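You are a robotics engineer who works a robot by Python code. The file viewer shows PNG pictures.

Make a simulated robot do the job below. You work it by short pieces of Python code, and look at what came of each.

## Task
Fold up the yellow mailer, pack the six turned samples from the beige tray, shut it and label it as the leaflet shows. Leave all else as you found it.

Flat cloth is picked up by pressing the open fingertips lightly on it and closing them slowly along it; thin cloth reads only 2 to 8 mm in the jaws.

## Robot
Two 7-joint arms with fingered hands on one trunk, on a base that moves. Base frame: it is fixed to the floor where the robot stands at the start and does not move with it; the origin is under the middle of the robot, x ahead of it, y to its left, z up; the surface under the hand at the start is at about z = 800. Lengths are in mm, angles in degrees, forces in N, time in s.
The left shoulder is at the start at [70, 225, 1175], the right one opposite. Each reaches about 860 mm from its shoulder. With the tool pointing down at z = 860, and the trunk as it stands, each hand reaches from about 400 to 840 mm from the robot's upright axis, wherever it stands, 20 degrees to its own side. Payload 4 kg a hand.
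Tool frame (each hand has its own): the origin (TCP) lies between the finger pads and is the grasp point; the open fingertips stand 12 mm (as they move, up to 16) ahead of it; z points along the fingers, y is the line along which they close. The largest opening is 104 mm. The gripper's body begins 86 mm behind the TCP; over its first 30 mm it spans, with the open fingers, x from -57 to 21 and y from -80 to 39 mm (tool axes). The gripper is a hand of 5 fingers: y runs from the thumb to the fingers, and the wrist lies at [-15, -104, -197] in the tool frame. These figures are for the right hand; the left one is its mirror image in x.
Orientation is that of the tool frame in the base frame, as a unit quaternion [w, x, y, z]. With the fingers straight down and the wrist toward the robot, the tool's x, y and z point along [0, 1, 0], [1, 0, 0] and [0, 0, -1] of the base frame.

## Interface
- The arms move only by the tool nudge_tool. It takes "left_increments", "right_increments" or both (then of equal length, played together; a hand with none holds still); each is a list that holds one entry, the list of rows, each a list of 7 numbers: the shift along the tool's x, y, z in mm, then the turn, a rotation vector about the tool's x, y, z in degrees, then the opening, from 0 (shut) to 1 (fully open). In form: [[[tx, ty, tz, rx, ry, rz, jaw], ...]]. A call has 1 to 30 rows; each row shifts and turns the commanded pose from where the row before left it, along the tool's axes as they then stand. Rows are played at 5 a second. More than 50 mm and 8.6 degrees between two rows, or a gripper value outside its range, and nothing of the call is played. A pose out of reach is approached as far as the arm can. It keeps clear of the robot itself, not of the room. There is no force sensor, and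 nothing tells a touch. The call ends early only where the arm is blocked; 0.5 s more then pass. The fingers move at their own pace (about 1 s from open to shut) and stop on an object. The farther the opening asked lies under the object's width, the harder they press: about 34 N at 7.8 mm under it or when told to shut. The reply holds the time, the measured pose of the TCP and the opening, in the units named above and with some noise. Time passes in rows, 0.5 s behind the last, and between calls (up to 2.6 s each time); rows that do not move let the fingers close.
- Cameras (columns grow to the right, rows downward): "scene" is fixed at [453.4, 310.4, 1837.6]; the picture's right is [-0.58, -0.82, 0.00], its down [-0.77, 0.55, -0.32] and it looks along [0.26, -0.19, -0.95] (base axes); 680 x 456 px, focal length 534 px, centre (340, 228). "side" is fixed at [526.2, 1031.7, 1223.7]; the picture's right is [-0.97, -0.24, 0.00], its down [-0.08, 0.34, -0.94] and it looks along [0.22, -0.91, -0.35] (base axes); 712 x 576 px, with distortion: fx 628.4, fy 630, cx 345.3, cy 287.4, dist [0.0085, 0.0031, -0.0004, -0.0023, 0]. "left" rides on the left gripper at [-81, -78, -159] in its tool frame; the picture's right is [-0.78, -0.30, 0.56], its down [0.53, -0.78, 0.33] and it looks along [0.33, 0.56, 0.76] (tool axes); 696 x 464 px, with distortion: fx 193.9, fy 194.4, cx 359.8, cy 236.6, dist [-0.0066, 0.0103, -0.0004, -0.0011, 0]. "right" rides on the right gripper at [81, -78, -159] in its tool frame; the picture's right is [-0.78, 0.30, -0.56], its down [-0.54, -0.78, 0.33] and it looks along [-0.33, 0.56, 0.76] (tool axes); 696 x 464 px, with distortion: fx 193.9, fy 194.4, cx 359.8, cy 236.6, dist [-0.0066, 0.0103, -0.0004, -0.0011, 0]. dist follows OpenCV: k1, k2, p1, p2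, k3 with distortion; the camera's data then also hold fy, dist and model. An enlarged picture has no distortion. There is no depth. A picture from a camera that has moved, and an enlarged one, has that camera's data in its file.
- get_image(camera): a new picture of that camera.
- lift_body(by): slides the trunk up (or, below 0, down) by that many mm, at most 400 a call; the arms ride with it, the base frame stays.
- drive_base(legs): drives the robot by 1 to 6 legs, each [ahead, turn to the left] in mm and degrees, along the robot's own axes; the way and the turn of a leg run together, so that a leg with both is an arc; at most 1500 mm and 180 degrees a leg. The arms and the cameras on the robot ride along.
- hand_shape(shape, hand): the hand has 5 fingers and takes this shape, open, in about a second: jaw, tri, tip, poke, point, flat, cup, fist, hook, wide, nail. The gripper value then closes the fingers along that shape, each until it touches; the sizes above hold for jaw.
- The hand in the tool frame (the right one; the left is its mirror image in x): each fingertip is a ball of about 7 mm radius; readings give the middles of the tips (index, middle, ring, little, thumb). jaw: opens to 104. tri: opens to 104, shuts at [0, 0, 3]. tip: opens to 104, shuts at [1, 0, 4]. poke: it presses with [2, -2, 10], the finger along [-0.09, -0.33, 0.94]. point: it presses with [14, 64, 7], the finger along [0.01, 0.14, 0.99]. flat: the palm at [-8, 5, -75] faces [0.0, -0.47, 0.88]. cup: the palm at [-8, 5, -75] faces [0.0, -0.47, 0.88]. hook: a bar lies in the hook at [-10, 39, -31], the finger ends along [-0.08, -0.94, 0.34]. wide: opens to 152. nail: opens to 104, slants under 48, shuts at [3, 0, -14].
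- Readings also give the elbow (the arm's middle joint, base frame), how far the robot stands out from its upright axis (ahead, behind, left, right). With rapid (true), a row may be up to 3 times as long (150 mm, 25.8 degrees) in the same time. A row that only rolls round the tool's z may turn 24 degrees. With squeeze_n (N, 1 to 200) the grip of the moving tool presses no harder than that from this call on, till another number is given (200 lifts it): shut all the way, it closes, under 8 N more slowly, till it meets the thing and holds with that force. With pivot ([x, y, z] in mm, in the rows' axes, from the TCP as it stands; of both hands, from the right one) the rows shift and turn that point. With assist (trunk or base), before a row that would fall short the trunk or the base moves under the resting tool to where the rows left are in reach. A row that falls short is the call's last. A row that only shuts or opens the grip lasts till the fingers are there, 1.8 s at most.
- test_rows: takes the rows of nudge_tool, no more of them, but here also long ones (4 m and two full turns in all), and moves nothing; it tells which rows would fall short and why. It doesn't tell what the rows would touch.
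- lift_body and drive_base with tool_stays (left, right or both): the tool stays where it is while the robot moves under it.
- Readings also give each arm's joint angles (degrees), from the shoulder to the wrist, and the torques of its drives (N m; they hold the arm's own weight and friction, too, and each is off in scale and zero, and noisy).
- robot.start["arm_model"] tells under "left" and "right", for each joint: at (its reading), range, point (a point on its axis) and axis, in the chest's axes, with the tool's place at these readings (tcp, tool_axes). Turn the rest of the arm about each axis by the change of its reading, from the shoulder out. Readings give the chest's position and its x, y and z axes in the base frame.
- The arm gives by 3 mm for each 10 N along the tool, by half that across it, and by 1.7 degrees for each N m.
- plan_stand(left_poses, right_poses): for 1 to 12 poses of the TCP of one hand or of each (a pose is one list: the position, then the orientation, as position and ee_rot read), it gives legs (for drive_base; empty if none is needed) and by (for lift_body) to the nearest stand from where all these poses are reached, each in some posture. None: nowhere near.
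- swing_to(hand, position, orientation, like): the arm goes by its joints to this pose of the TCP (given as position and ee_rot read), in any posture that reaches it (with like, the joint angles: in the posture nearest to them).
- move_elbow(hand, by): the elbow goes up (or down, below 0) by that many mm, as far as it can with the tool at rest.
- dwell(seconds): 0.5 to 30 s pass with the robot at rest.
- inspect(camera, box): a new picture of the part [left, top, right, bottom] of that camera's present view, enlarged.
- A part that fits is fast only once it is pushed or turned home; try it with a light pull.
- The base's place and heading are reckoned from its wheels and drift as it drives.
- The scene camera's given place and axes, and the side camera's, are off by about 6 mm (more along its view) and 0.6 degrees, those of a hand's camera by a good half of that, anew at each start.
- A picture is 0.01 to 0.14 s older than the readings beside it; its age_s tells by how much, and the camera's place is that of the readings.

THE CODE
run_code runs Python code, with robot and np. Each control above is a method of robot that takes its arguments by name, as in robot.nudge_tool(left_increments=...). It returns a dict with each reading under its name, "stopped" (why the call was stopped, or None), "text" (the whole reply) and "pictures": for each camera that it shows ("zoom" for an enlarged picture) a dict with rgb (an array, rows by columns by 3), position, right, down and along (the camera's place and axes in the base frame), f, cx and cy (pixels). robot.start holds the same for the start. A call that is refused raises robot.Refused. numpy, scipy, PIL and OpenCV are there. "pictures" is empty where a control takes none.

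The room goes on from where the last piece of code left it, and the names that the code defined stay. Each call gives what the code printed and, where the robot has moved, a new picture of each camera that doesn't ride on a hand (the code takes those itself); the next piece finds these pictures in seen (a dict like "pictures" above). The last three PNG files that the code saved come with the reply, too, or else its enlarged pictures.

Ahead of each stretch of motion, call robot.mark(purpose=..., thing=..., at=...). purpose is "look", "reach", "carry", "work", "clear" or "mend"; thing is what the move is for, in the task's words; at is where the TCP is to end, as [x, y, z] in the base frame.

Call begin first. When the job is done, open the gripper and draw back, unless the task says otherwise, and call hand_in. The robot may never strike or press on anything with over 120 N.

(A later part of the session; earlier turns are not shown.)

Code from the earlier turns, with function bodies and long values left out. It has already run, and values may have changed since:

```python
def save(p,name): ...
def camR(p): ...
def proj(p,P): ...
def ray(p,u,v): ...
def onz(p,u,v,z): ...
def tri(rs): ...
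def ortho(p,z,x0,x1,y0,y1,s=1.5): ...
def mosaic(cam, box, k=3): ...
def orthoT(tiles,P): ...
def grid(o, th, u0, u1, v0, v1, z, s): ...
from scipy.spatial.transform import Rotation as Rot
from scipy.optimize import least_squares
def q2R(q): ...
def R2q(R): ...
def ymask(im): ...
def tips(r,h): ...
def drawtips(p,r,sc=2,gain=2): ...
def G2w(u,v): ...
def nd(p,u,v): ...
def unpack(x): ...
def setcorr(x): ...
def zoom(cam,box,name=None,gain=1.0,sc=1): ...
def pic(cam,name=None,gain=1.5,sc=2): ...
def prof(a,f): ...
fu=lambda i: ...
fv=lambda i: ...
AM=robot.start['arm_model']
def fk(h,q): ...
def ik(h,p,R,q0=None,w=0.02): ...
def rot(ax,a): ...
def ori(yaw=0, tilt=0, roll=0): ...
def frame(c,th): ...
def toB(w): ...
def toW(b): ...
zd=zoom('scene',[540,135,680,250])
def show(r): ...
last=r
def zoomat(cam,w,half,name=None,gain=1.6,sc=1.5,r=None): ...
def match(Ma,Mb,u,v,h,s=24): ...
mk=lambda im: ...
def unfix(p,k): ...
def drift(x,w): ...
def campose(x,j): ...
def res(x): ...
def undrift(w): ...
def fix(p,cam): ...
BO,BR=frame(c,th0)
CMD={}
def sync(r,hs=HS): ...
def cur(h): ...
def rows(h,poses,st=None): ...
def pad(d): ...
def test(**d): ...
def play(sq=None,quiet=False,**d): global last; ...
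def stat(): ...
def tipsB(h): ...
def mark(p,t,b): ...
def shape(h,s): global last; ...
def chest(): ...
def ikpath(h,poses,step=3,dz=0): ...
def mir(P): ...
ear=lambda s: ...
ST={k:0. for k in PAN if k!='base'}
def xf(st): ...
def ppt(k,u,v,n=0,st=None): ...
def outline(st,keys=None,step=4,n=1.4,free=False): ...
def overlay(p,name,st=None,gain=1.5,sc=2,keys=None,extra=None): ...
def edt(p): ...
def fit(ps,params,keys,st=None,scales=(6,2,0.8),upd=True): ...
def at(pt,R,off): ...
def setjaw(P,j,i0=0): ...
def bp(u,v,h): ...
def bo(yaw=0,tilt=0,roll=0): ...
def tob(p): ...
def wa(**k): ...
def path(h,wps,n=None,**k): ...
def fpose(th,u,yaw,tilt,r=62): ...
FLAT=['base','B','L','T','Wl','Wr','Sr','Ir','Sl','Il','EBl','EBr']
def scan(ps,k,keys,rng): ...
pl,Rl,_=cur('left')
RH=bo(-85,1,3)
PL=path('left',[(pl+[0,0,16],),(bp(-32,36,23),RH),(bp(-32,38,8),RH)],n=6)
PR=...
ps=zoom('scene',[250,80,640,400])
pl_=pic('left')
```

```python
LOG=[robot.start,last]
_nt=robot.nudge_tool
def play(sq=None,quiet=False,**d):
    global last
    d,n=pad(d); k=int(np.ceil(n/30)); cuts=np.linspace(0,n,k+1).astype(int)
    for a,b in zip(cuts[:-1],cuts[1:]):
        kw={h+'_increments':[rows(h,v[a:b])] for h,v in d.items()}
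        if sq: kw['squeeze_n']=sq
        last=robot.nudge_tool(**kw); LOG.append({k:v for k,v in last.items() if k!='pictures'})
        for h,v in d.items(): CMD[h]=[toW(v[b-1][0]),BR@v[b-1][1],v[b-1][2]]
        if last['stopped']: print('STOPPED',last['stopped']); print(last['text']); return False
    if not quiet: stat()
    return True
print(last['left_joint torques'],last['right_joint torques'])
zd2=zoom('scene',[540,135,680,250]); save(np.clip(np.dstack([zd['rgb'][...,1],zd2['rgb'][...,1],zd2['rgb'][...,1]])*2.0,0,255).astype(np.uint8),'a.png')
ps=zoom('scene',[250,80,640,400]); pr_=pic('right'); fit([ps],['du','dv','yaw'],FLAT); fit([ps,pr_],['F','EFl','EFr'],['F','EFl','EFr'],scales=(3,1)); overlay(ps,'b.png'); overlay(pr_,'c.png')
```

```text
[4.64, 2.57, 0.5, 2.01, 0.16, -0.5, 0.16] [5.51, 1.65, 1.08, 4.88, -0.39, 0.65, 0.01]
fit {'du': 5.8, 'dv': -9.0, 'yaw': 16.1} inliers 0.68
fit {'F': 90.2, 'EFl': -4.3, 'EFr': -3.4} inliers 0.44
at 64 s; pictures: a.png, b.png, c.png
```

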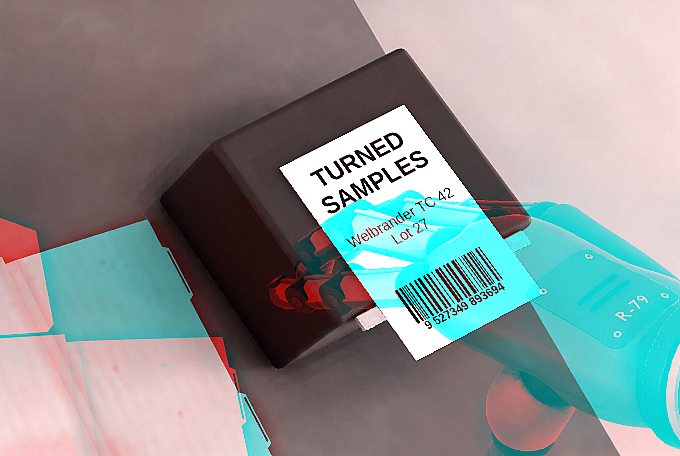

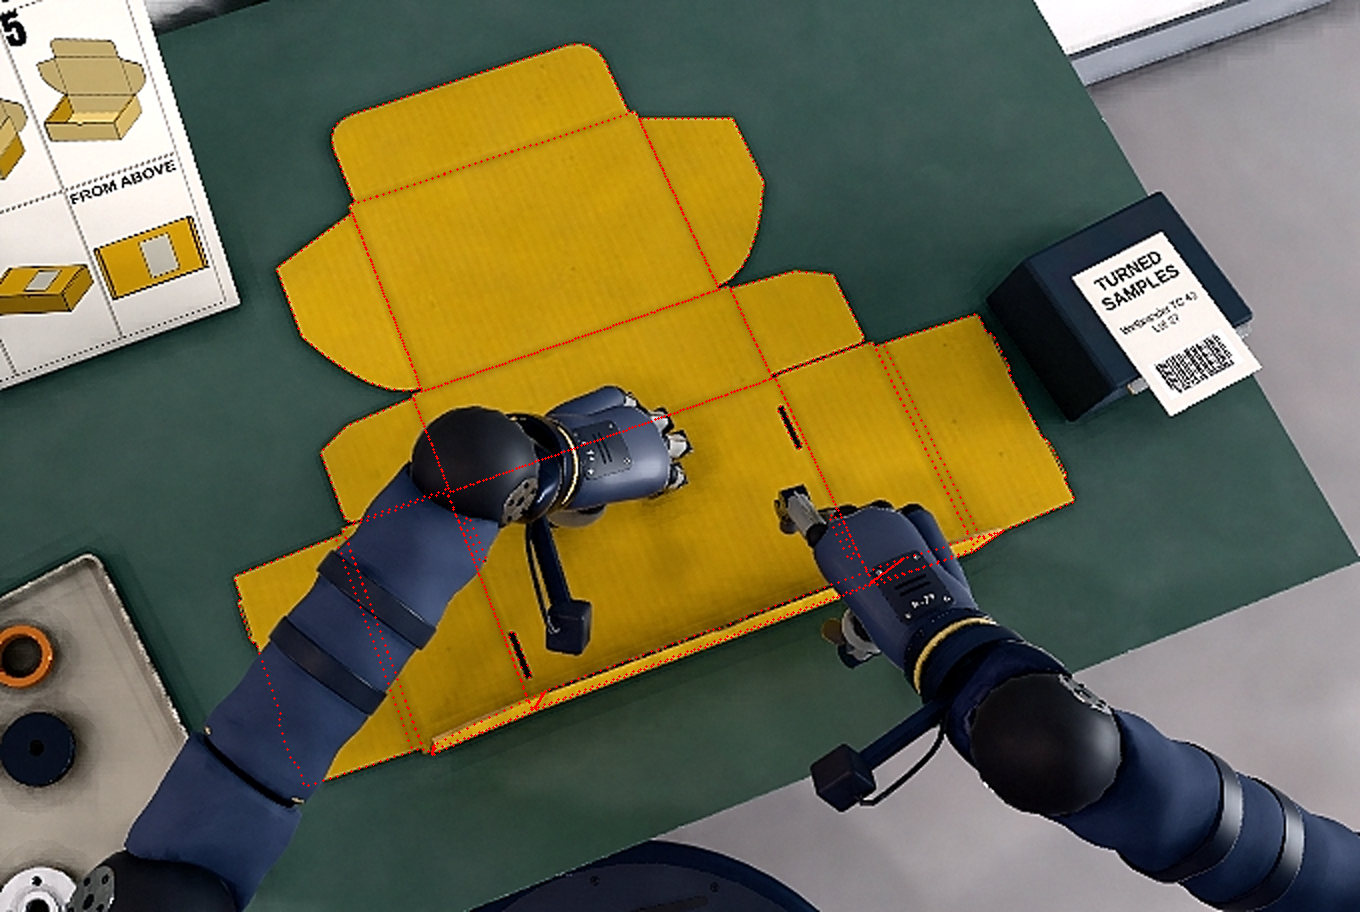

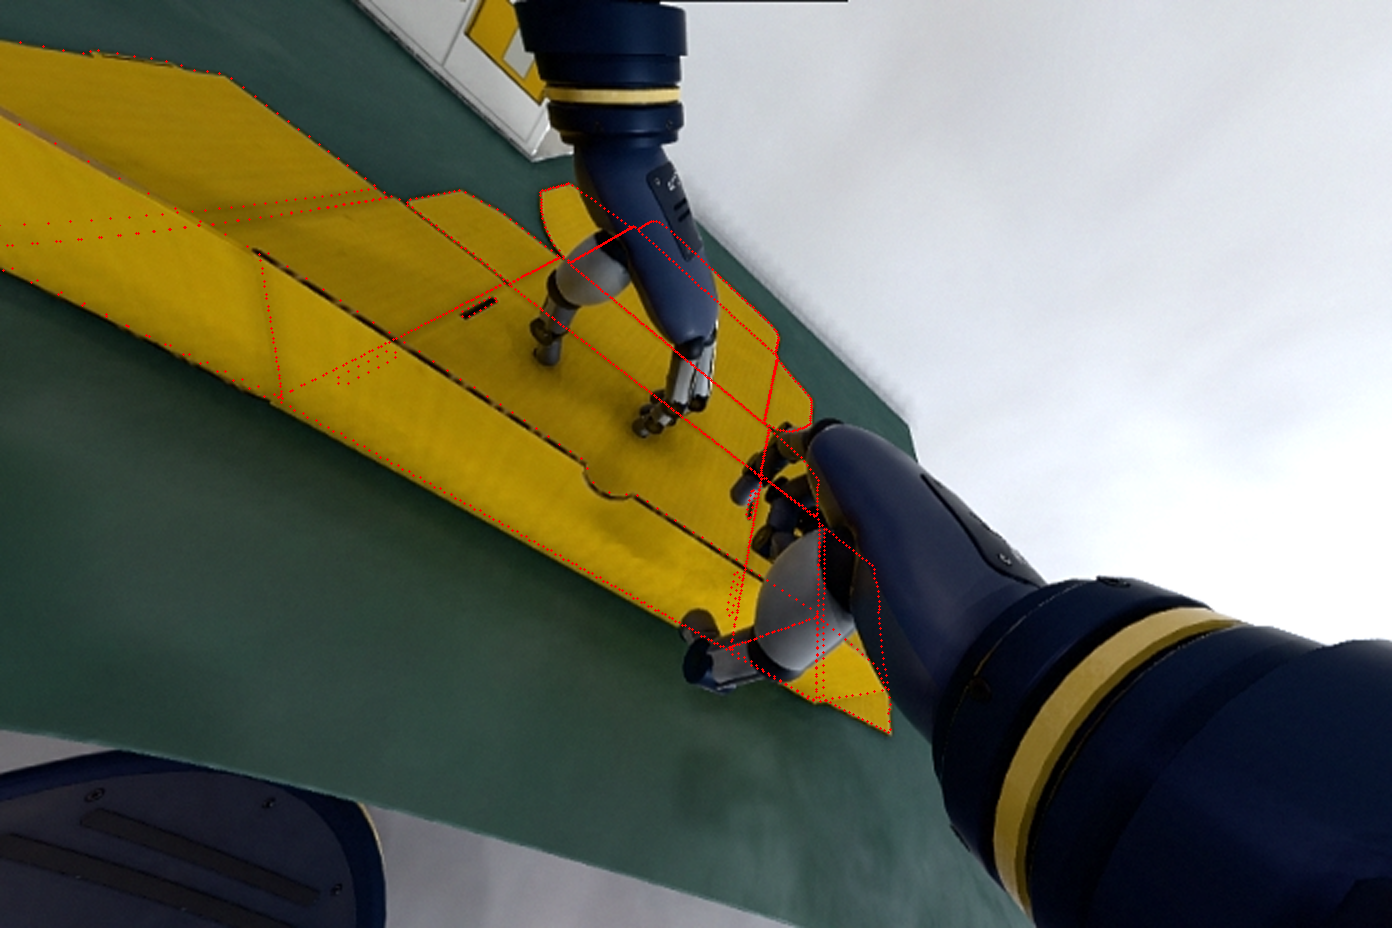

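```python
def jac(h,q):
    m=AM[h]; R=np.eye(3); t=np.zeros(3); pts=[]; ax=[]
    for i in range(7):
        a=np.array(m['axis'][i]); a=a/np.linalg.norm(a); p=np.array(m['point'][i]); pts.append(R@p+t); ax.append(R@a)
        Ri=Rot.from_rotvec(a*np.radians(q[i]-m['at'][i])).as_matrix(); t=t+R@(p-Ri@p); R=R@Ri
    P,Rt,_=fk(h,q); return np.array(pts)/1000,np.array(ax),P/1000,Rt
def greg(h,q):
    pts,ax,P,Rt=jac(h,q); g=np.array([0,0,9.81])
    def col(x,n): return [ax[i]@np.cross(x-pts[i],g) if i<n else 0 for i in range(7)]
    sx=1 if h=='right' else -1
    return np.array([col(pts[3],3),col(pts[5],4),col(P+Rt@[-.01*sx,-.05,-.125],7)]).T
free=[('left',robot.start),('right',robot.start),('right',last)]
A=np.vstack([greg(h,r[h+'_joint angles']) for h,r in free]); b=np.concatenate([r[h+'_joint torques'] for h,r in free])
mm=np.linalg.lstsq(A,b,rcond=None)[0]; print(mm,np.round((b-A@mm).reshape(-1,7),2))
def force(h,r=None):
    r=r or last; q=r[h+'_joint angles']; pts,ax,P,Rt=jac(h,q); J=np.array([np.cross(ax[i],P-pts[i]) for i in range(7)])
    w=1/np.array([.5,.5,.3,.3,.1,.1,.1]); F=np.linalg.lstsq(J*w[:,None],(np.array(r[h+'_joint torques'])-greg(h,q)@mm)*w,rcond=None)[0]
    return np.round(BR.T@np.array(r['chest axes']).T@F,1)
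print(force('left'),force('right'))
```

```text
[ 2.24136233 -0.03583759  1.78090712] [[-1.45  0.35  0.65  1.8   0.17 -0.07 -0.1 ]
 [ 1.78  0.07 -0.97 -0.88  0.27 -0.05  0.01]
 [ 1.1  -0.26 -1.28 -0.71  0.35 -0.25 -0.06]]
[ -0.   -2.5 -11.2] [-0.7 -0.6 -2.1]
at 64 s; pictures: none, as the robot has not moved
```

```python
pl=cur('left')[0]
mark('reach','front wall of the yellow mailer',bp(30,-82,45))
RFL=bo(-80,25)
PL=path('left',[(pl+[0,0,25],),(bp(-170,90,110),RFL)],n=8)
PR=path('right',[(bp(55,-75,88),),(bp(32,-82,100),bo(0,0))],n=6)
play(left=PL,right=PR); shape('right','jaw'); shape('left','flat'); stat()
pic('left','a.png',1.3); zoomat('side',tips(last,'left')[1],160,'b.png',2,1.5,last); zoomat('scene',tips(last,'left')[1],200,'c.png',2,1.5,last)
```

```text
t 66.9 chest z 1224.8
left [-182.    27.5  109.4] err [ 0.5 -2.9 -0.6] rot [ 0.1 -0.   0.3] w 63.1 q [ 22  42 -25  99  96 -60 -56] elb [-422. -338.  200.]
   tips [[-6.3, 38.2, 4.0], [10.5, 38.5, 4.0], [26.6, 38.8, -0.9], [41.7, 40.5, -12.5], [0.1, -39.5, 2.4]]
right [ 58.5 -81.2  99.8] err [-0.8 -2.2 -0.2] rot [-0.1  0.1  0. ] w 60.5 q [   9   18  -44  138   -3 -103   39] elb [ 330. -275.  114.]
   tips [[-0.9, 36.5, -5.0], [-8.5, -2.3, -46.8], [-25.2, -7.0, -55.6], [-35.8, -8.5, -61.8], [-1.0, -37.8, -6.0]]
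t 69.0 chest z 1224.8
left [-181.9   27.6  109.3] err [ 0.6 -2.8 -0.7] rot [ 0.1 -0.   0.3] w 0.3 q [ 22  42 -25  99  96 -60 -56] elb [-422. -338.  200.]
   tips [[-10.8, 94.7, -22.5], [11.0, 102.5, -15.8], [32.3, 94.3, -21.4], [53.6, 71.9, -32.6], [-45.2, 52.7, -45.4]]
right [ 58.5 -81.   99.7] err [-0.8 -2.1 -0.3] rot [-0.1  0.1  0. ] w 98.3 q [   9   19  -44  138   -3 -103   39] elb [ 330. -275.  114.]
   tips [[5.6, 54.1, 4.3], [-10.9, 59.6, 4.1], [-28.6, 58.6, -0.7], [-42.8, 55.3, -19.8], [-0.3, -59.4, 1.8]]
at 69 s; pictures: scene, side, a.png, b.png, c.png
```

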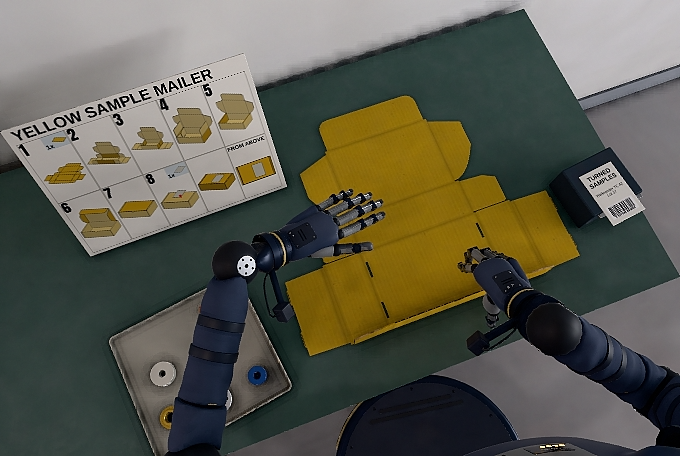

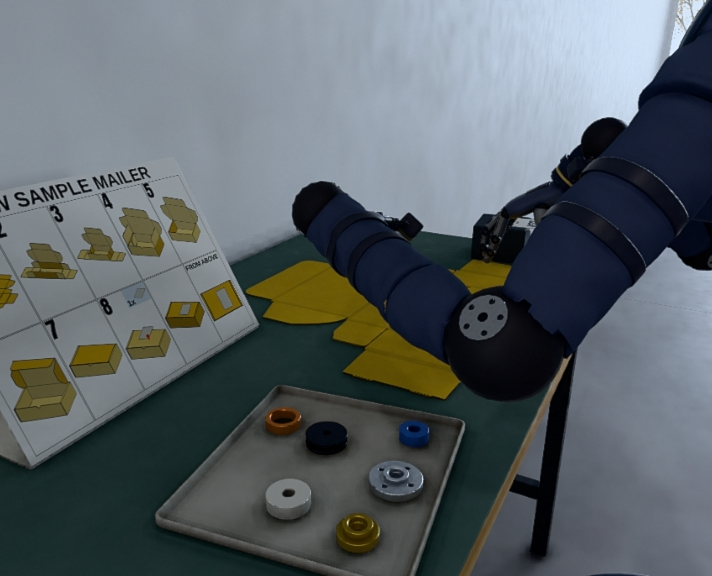

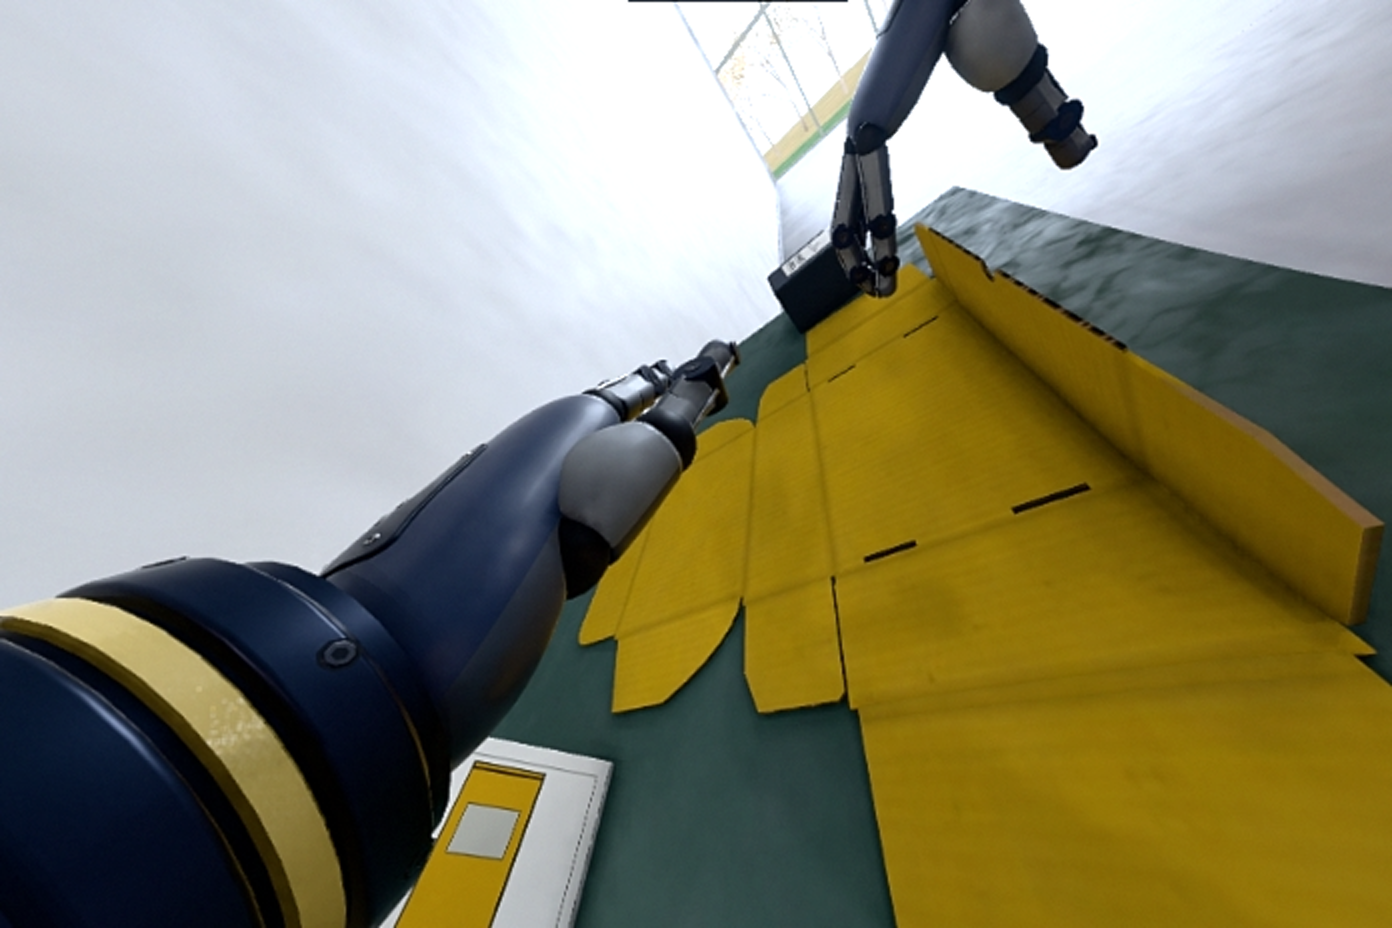

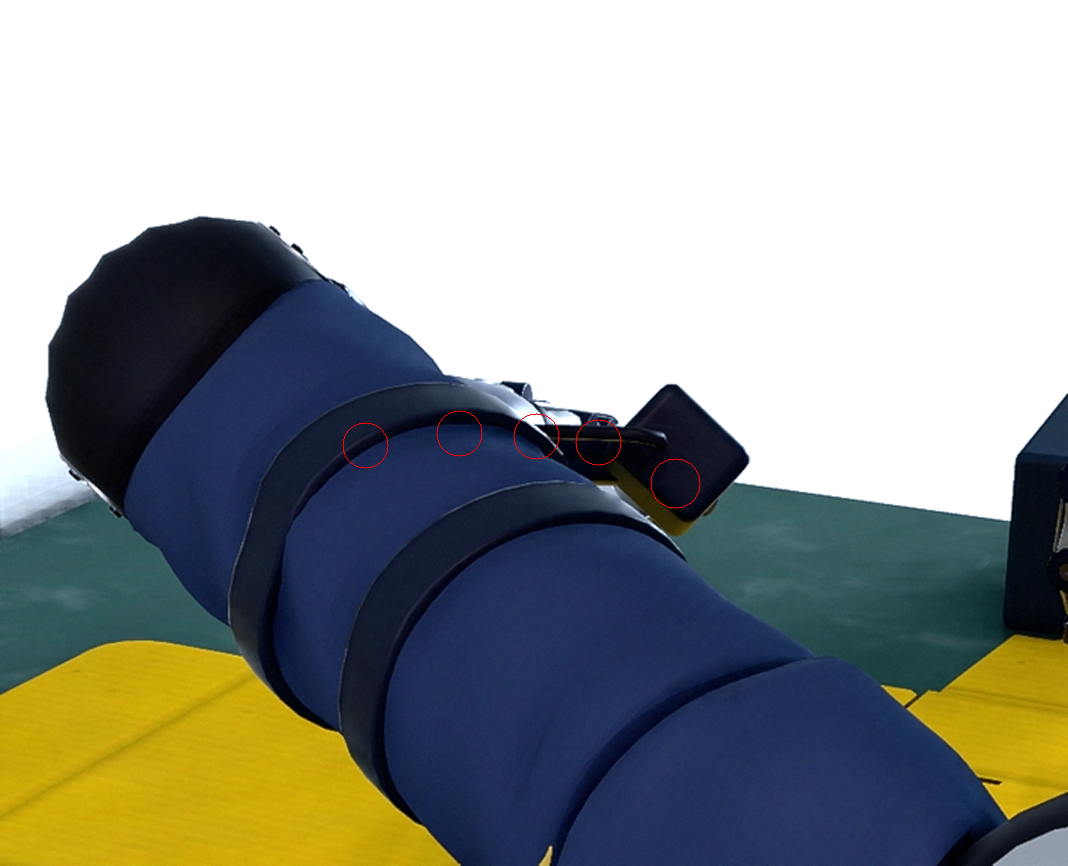

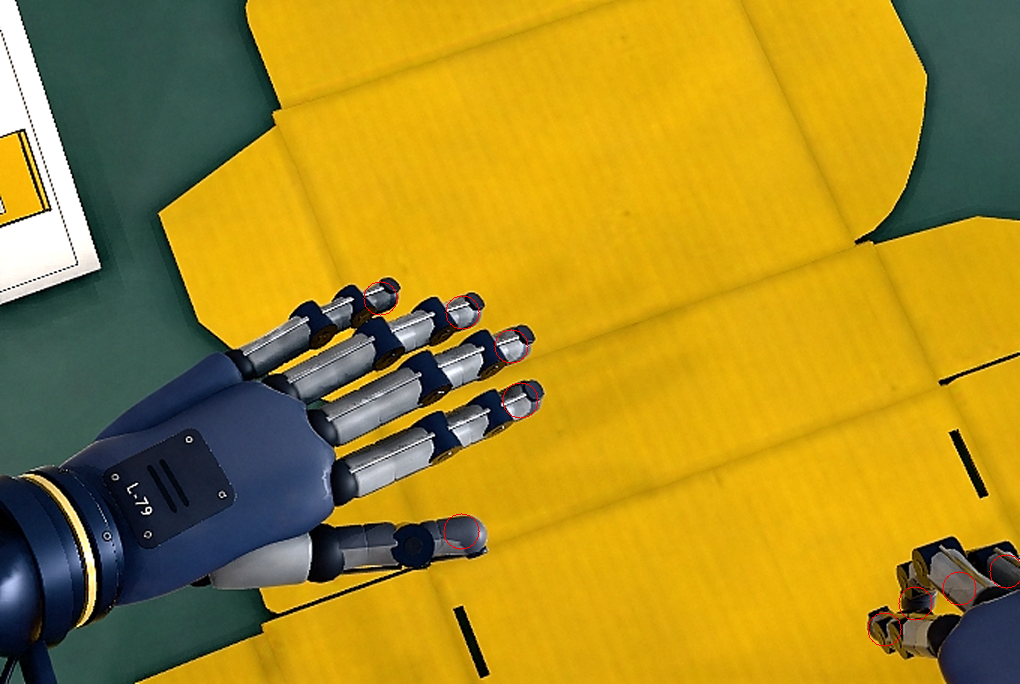

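```python
RP=bo(0,0)
PR=setjaw(path('right',[(bp(32,-80.5,46),RP)],n=4),0.25); PR+=[(PR[-1][0],RP,0.0)]
play(right=PR); print(np.round(tob(tipsB('right')),1))
ps=zoom('scene',[250,80,640,400]); fit([ps],['du','dv','yaw'],FLAT)
zoomat('right',tips(last,'right')[4],90,'a.png',1.6,1.3)
```

```text
t 71.7 chest z 1224.8
left [-182.    27.5  109.2] err [ 0.5 -2.9 -0.8] rot [ 0.1 -0.   0.3] w 0.3 q [ 22  42 -25  99  96 -60 -56] elb [-422. -338.  200.]
   tips [[-11.0, 92.7, -20.2], [11.2, 106.1, -19.9], [32.3, 97.6, -24.7], [55.3, 75.0, -36.3], [-40.3, 56.3, -47.6]]
right [ 60.  -78.2  46.5] err [ 1.2 -0.7  0.5] rot [-0.1  0.1  0.1] w 0.0 q [  4  22 -45 132  -6 -91  41] elb [ 357. -301.  113.]
   tips [[7.5, 4.5, 4.5], [-11.2, 3.7, 3.2], [-29.1, 3.5, 1.6], [-42.9, 2.5, -10.6], [0.9, -9.2, 2.7]]
[[ 25.4 -77.   42. ]
 [ 44.1 -77.8  43.3]
 [ 62.  -77.9  44.8]
 [ 75.9 -78.9  57. ]
 [ 32.  -90.7  43.8]]
fit {'du': 8.0, 'dv': -5.7, 'yaw': 13.5} inliers 0.74
at 72 s; pictures: scene, side, a.png
```

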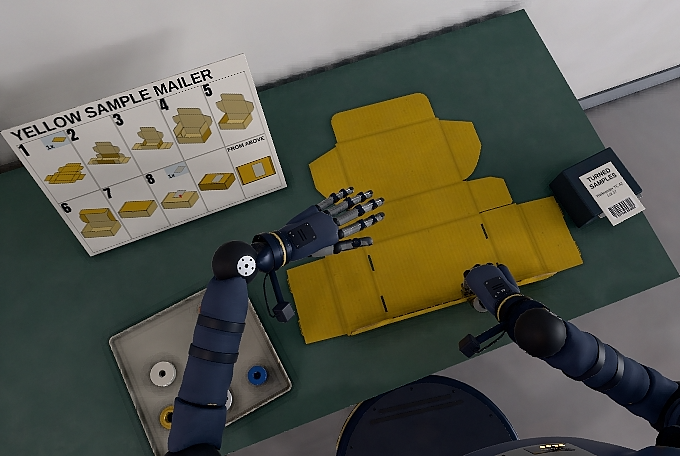

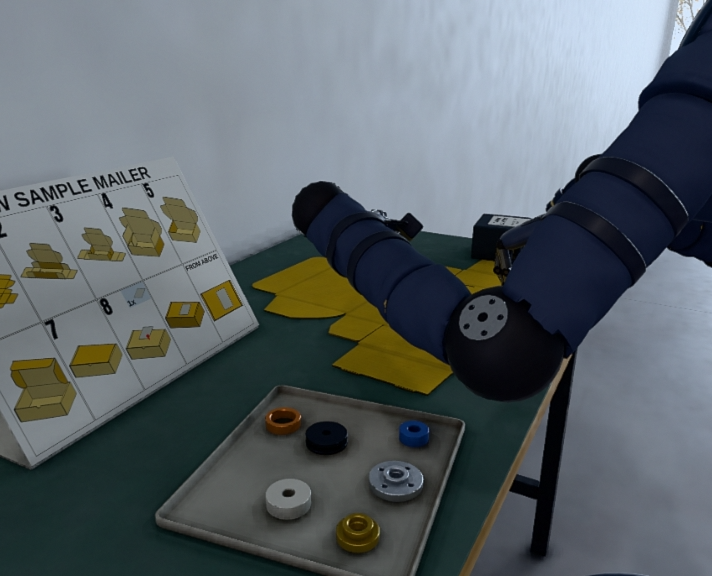

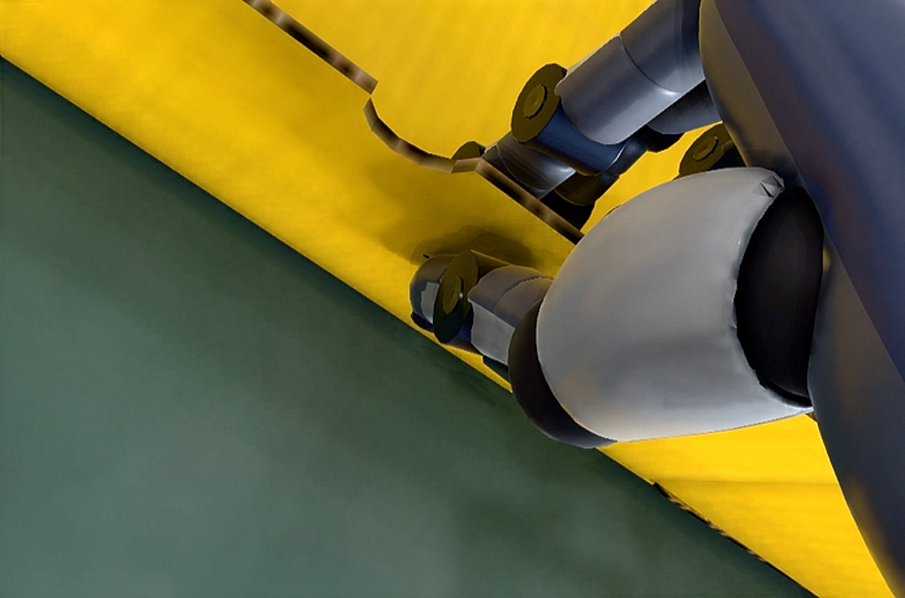

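```python
pr,Rr,_=cur('right'); Ry=rot([0,0,1],16)
tgt=pr+Ry@np.array([-10,-76,50]); Rt=rot([0,0,1],2)@Rr@rot([1,0,0],-20)
print(np.round(Rt-ori(18.1,20),2))
mark('carry','yellow mailer, lifted by its front wall',tgt)
PR=path('right',[(pr+Ry@np.array([-2,-12,22]),rot([0,0,1],.5)@Rr@rot([1,0,0],-8)),(tgt,Rt)],n=8)
test(right=PR); play(right=PR)
ps=zoom('scene',[250,80,640,400],'a.png',1.5,2); pl_=pic('left','b.png',1.3); pd_=zoom('side',[230,220,520,420],'c.png',1.5,1.7)
```

```text
[[-0.  0.  0.]
 [ 0.  0.  0.]
 [ 0.  0.  0.]]
test 8 right hand would fall short: row 6, 7, 8 (row 6: joint 4 at its end (1 is at the shoulder); short by 9.0 mm and 1.0 degrees; the last pose is in reach with the trunk moved by 50.0 mm; with assist the robot looks for a place from which the rows are in reach)
right fingertips at the last pose, as now bent (base frame): [[408.0, 30.0, 892.0], [404.0, 16.0, 894.0], [396.0, -2.0, 896.0], [388.0, -15.0, 907.0], [395.0, 28.0, 890.0]]
t 74.3 chest z 1225.2
left [-181.9   27.8  109.1] err [ 0.5 -2.6 -0.9] rot [ 0.1 -0.   0.3] w 0.3 q [ 22  42 -25  99  96 -60 -56] elb [-421. -335.  204.]
   tips [[-11.0, 92.7, -20.2], [11.2, 106.1, -19.9], [32.3, 97.6, -24.7], [55.3, 75.0, -36.3], [-40.3, 56.3, -47.6]]
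right [  63.4 -119.8   86.3] err [-6.8 33.6 -9.7] rot [-4.9 -1.7 -0.7] w 0.0 q [ 14  36 -72 144 -24 -91  64] elb [ 421. -258.  160.]
   tips [[6.4, 5.5, 5.1], [-11.4, 2.7, 3.3], [-27.8, 0.4, -0.1], [-41.9, 1.8, -12.7], [1.2, -7.2, 1.9]]
at 74 s; pictures: scene, side, a.png, b.png, c.png
```

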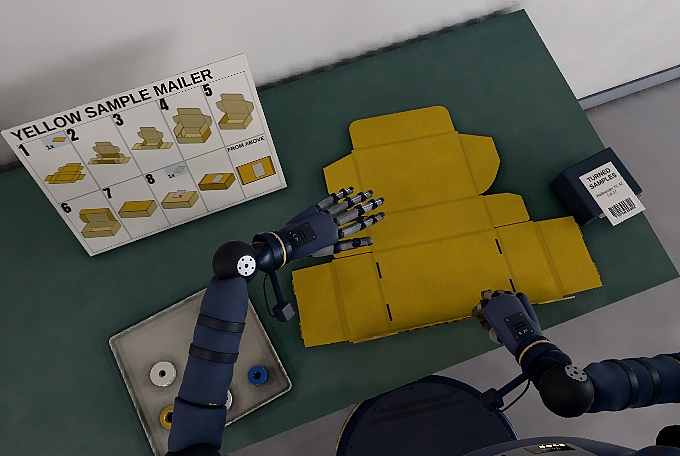

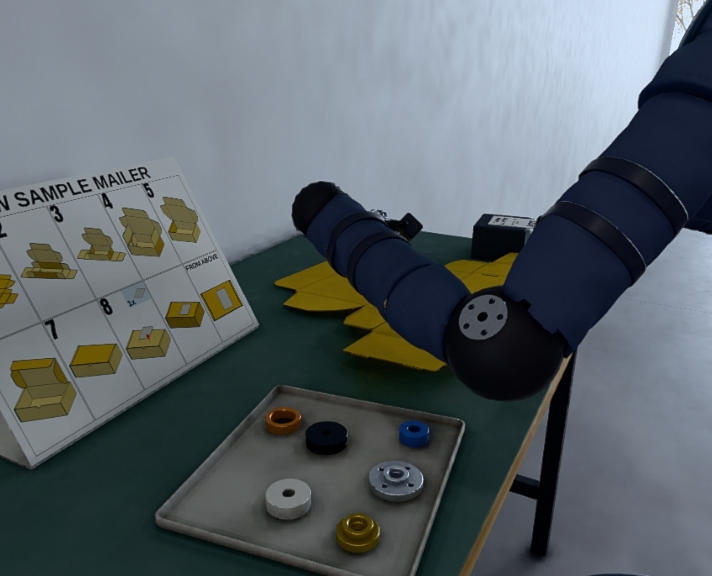

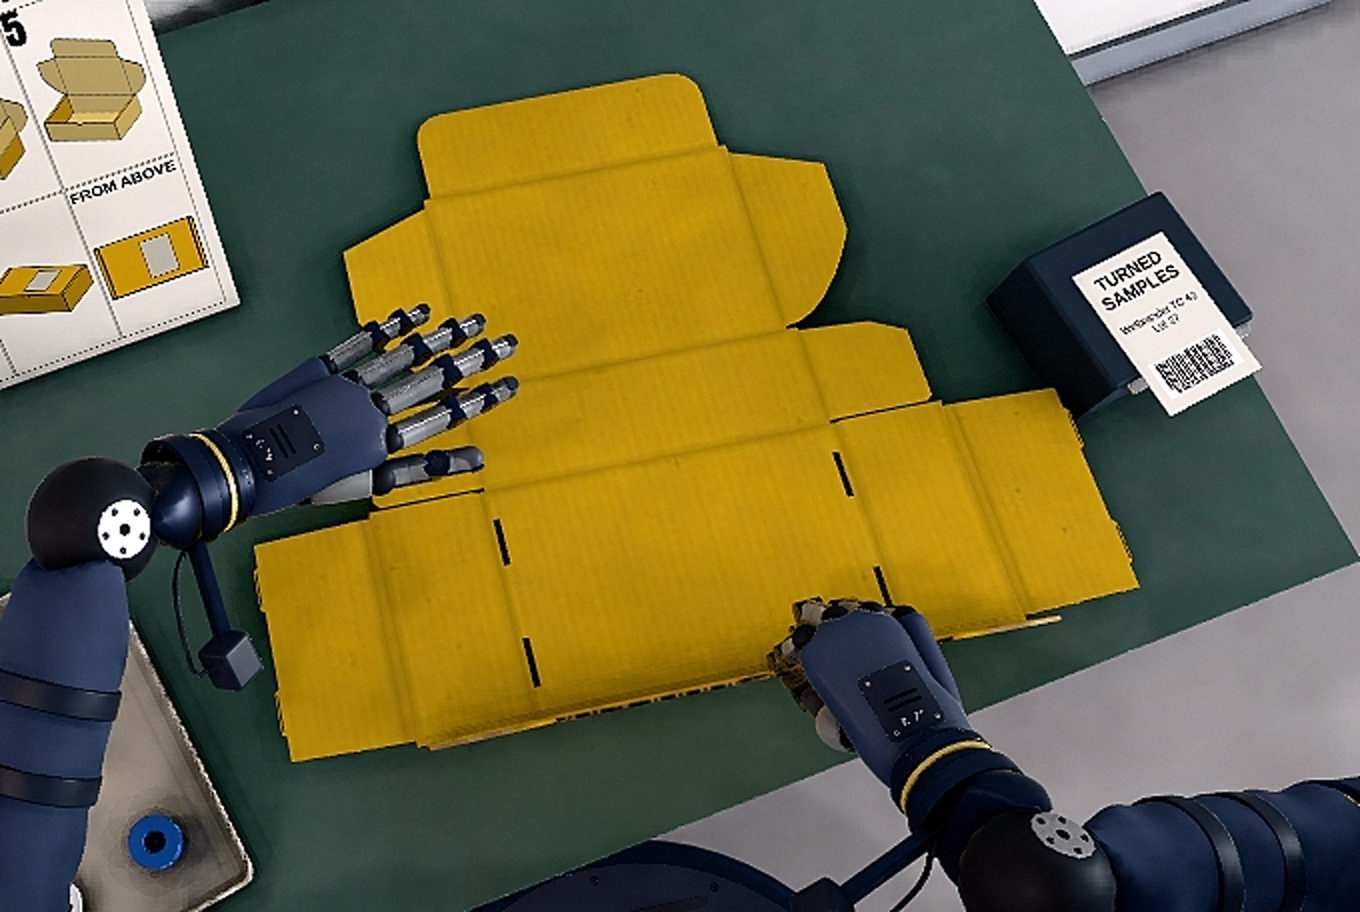

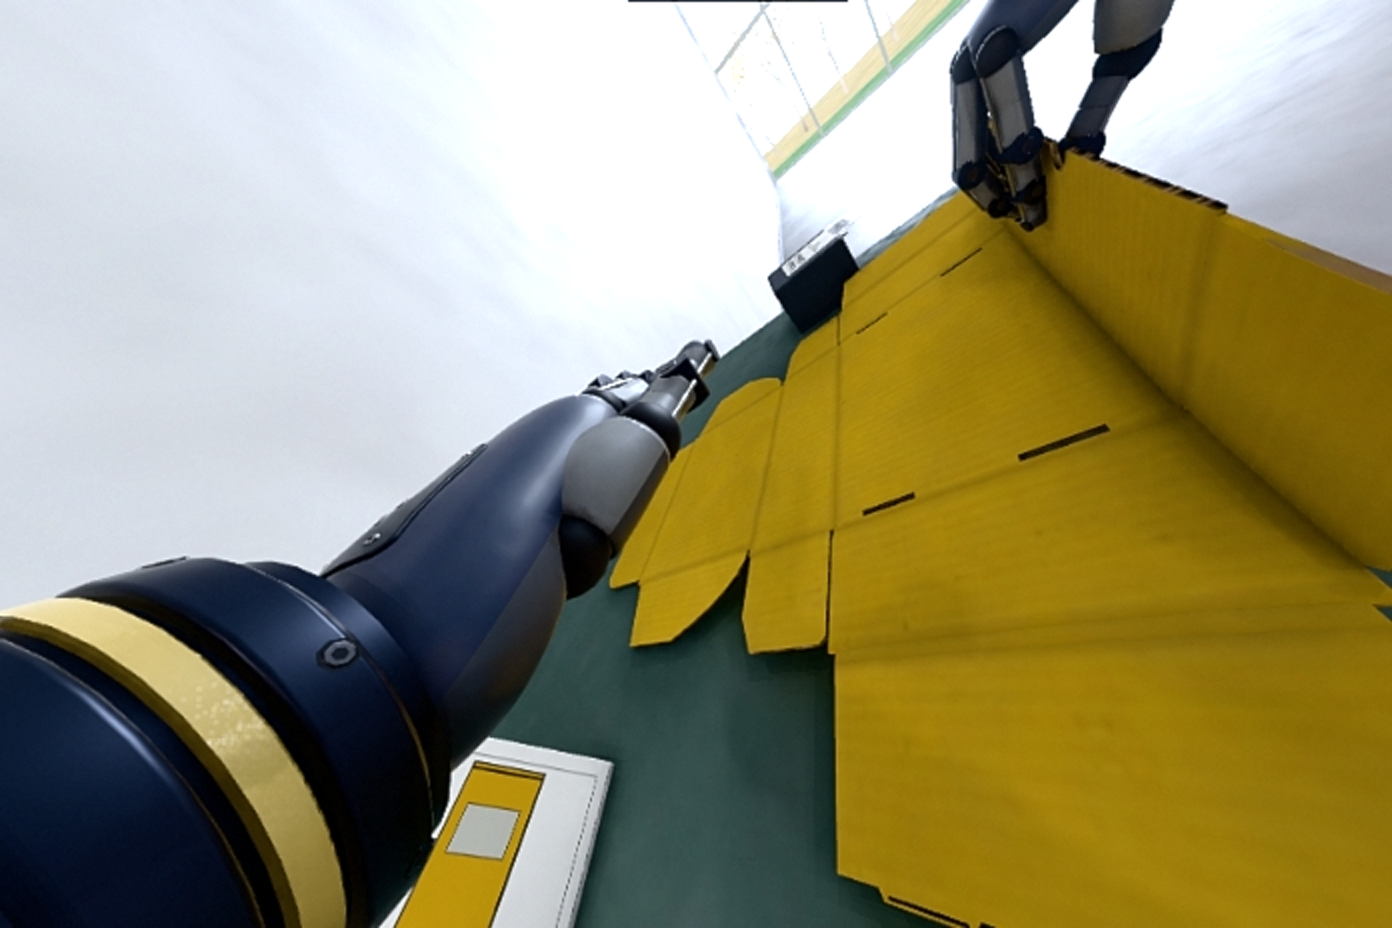

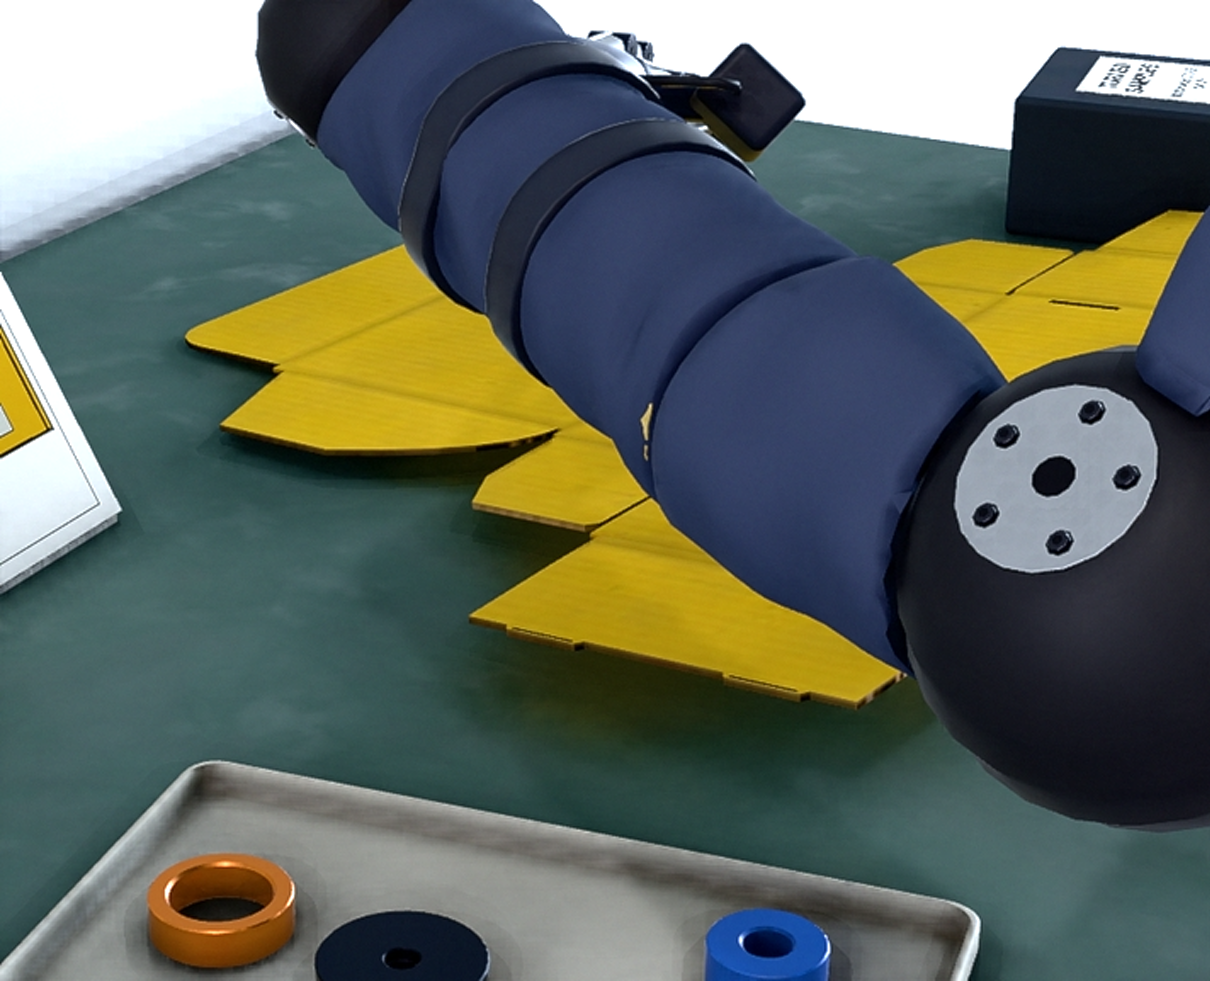

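```python
print(last['text'][-400:]); sync(last,['right'])
def reach(**d):
    d,n=pad(d)
    if n>30:
        idx=np.unique(np.round(np.linspace(0,n-1,30)).astype(int)); d={h:[v[i] for i in idx] for h,v in d.items()}
    t=robot.test_rows(**{h+'_increments':[rows(h,v)] for h,v in d.items()})['text'].split('\n')
    t=[x for x in t if 'fingertips' not in x]
    if any('short' in x for x in t): print('NOT IN REACH',t); return False
    return True
def go(sq=None,**d):
    if reach(**d): return play(sq=sq,**d)
    raise RuntimeError('not in reach')
def fitpts(obs,params):
    # obs: (picture,panel,u,v,px,py)
    def f(x):
        s=wa(**dict(zip(params,x))); return np.r_[np.concatenate([proj(p,toW(ppt(k,u,v,1.4,s)))[0]-[a,b] for p,k,u,v,a,b in obs]),0.02*(x-x0)]
    x0=np.array([ST[k] for k in params]); s=least_squares(f,x0,loss='soft_l1'); ST.update(zip(params,map(float,s.x))); print('pts',{k:round(ST[k],1) for k in params},np.round(np.abs(f(s.x)).max(),1))
ob=[(ps,'base',-122,43,502/2,541/2),(ps,'base',-122,-43,531/2,662/2),(ps,'base',122,43,843/2,474/2),(ps,'Wl',-186.5,289,344/2,254/2),(ps,'Wr',186.5,289,825/2,164/2),(ps,'Il',-290,76.5,255/2,546/2),(ps,'Il',-290,-76.5,293/2,761/2),(ps,'Ir',290,76.5,1057/2,389/2),(ps,'Ir',290,-76.5,1139/2,587/2),(ps,'EBr',203,142,908/2,330/2),
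(pl_,'base',-122,43,888/2,504/2),(pl_,'base',-122,-43,1064/2,443/2),(pl_,'base',122,43,872/2,323/2),(pl_,'base',122,-43,960/2,263/2),(pl_,'Wl',-186.5,289,631/2,646/2),(pl_,'Il',-290,76.5,838/2,874/2),(pd_,'Wl',-186.5,289,221/1.7,427/1.7),(pd_,'Il',-290,76.5,470/1.7,617/1.7),(pd_,'Il',-290,-76.5,858/1.7,700/1.7),(pd_,'EBl',-203,142,474/1.7,505/1.7)]
PP=['du','dv','yaw','dh','pitch','roll','B','L','Sl','Sr']
fitpts(ob,PP); fit([ps,pl_,pd_],PP+['T','F'],None,scales=(2,1))
for k,u,v in [('Wl',-150,180),('Wl',-186,230),('Wl',-186,289),('EBl',-203,142),('base',-128,82),('base',0,-82),('Ir',293,58),('Ir',290,77),('Il',-290,-77),('T',0,393)]: print(k,u,v,np.round(ppt(k,u,v,-1.4),1))
overlay(ps,'a.png'); overlay(pl_,'b.png')
```

```text
ow 6: joint 4 at its end (1 is at the shoulder); short by 9.0 mm and 1.0 degrees)
right joints allow a turn about the tool's z of: [0.0, 0.0]
trunk travel left (down, up): [-720.0, 220.0]
robot x, y, heading: [163.6, 213.3, -24.1]
stands out: [587.0, 270.0, 519.0, 476.0]
chest position: [163.2, 212.1, 1225.2]
chest axes: [[0.913, -0.4079, -0.0004], [0.4079, 0.913, -0.0001], [0.0004, -0.0001, 1.0]]
pts {'du': 20.5, 'dv': -37.9, 'yaw': 7.4, 'dh': 32.9, 'pitch': -6.8, 'roll': -0.3, 'B': 0.1, 'L': 3.2, 'Sl': -0.4, 'Sr': -1.0} 4.9
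fit {'du': 19.7, 'dv': -37.2, 'yaw': 7.5, 'dh': 32.8, 'pitch': -6.8, 'roll': -0.1, 'B': 0.7, 'L': 2.4, 'Sl': -0.7, 'Sr': -0.5, 'T': 0.2, 'F': 89.6} inliers 0.47
Wl -150 180 [-152.4  120.5   13.2]
Wl -186 230 [-194.6  165.3    9.9]
Wl -186 289 [-202.3  223.7    6.1]
EBl -203 142 [-199.9   76.    16.3]
base -128 82 [-117.8   26.6   22.9]
base 0 -82 [  30.4 -118.1   42.5]
Ir 293 58 [302.7  57.9  25.1]
Ir 290 77 [297.3  76.2  22.8]
Il -290 -77 [-257.7 -151.3   39.3]
T 0 393 [-31.4 350.9  -0. ]
at 74 s; pictures: a.png, b.png
```

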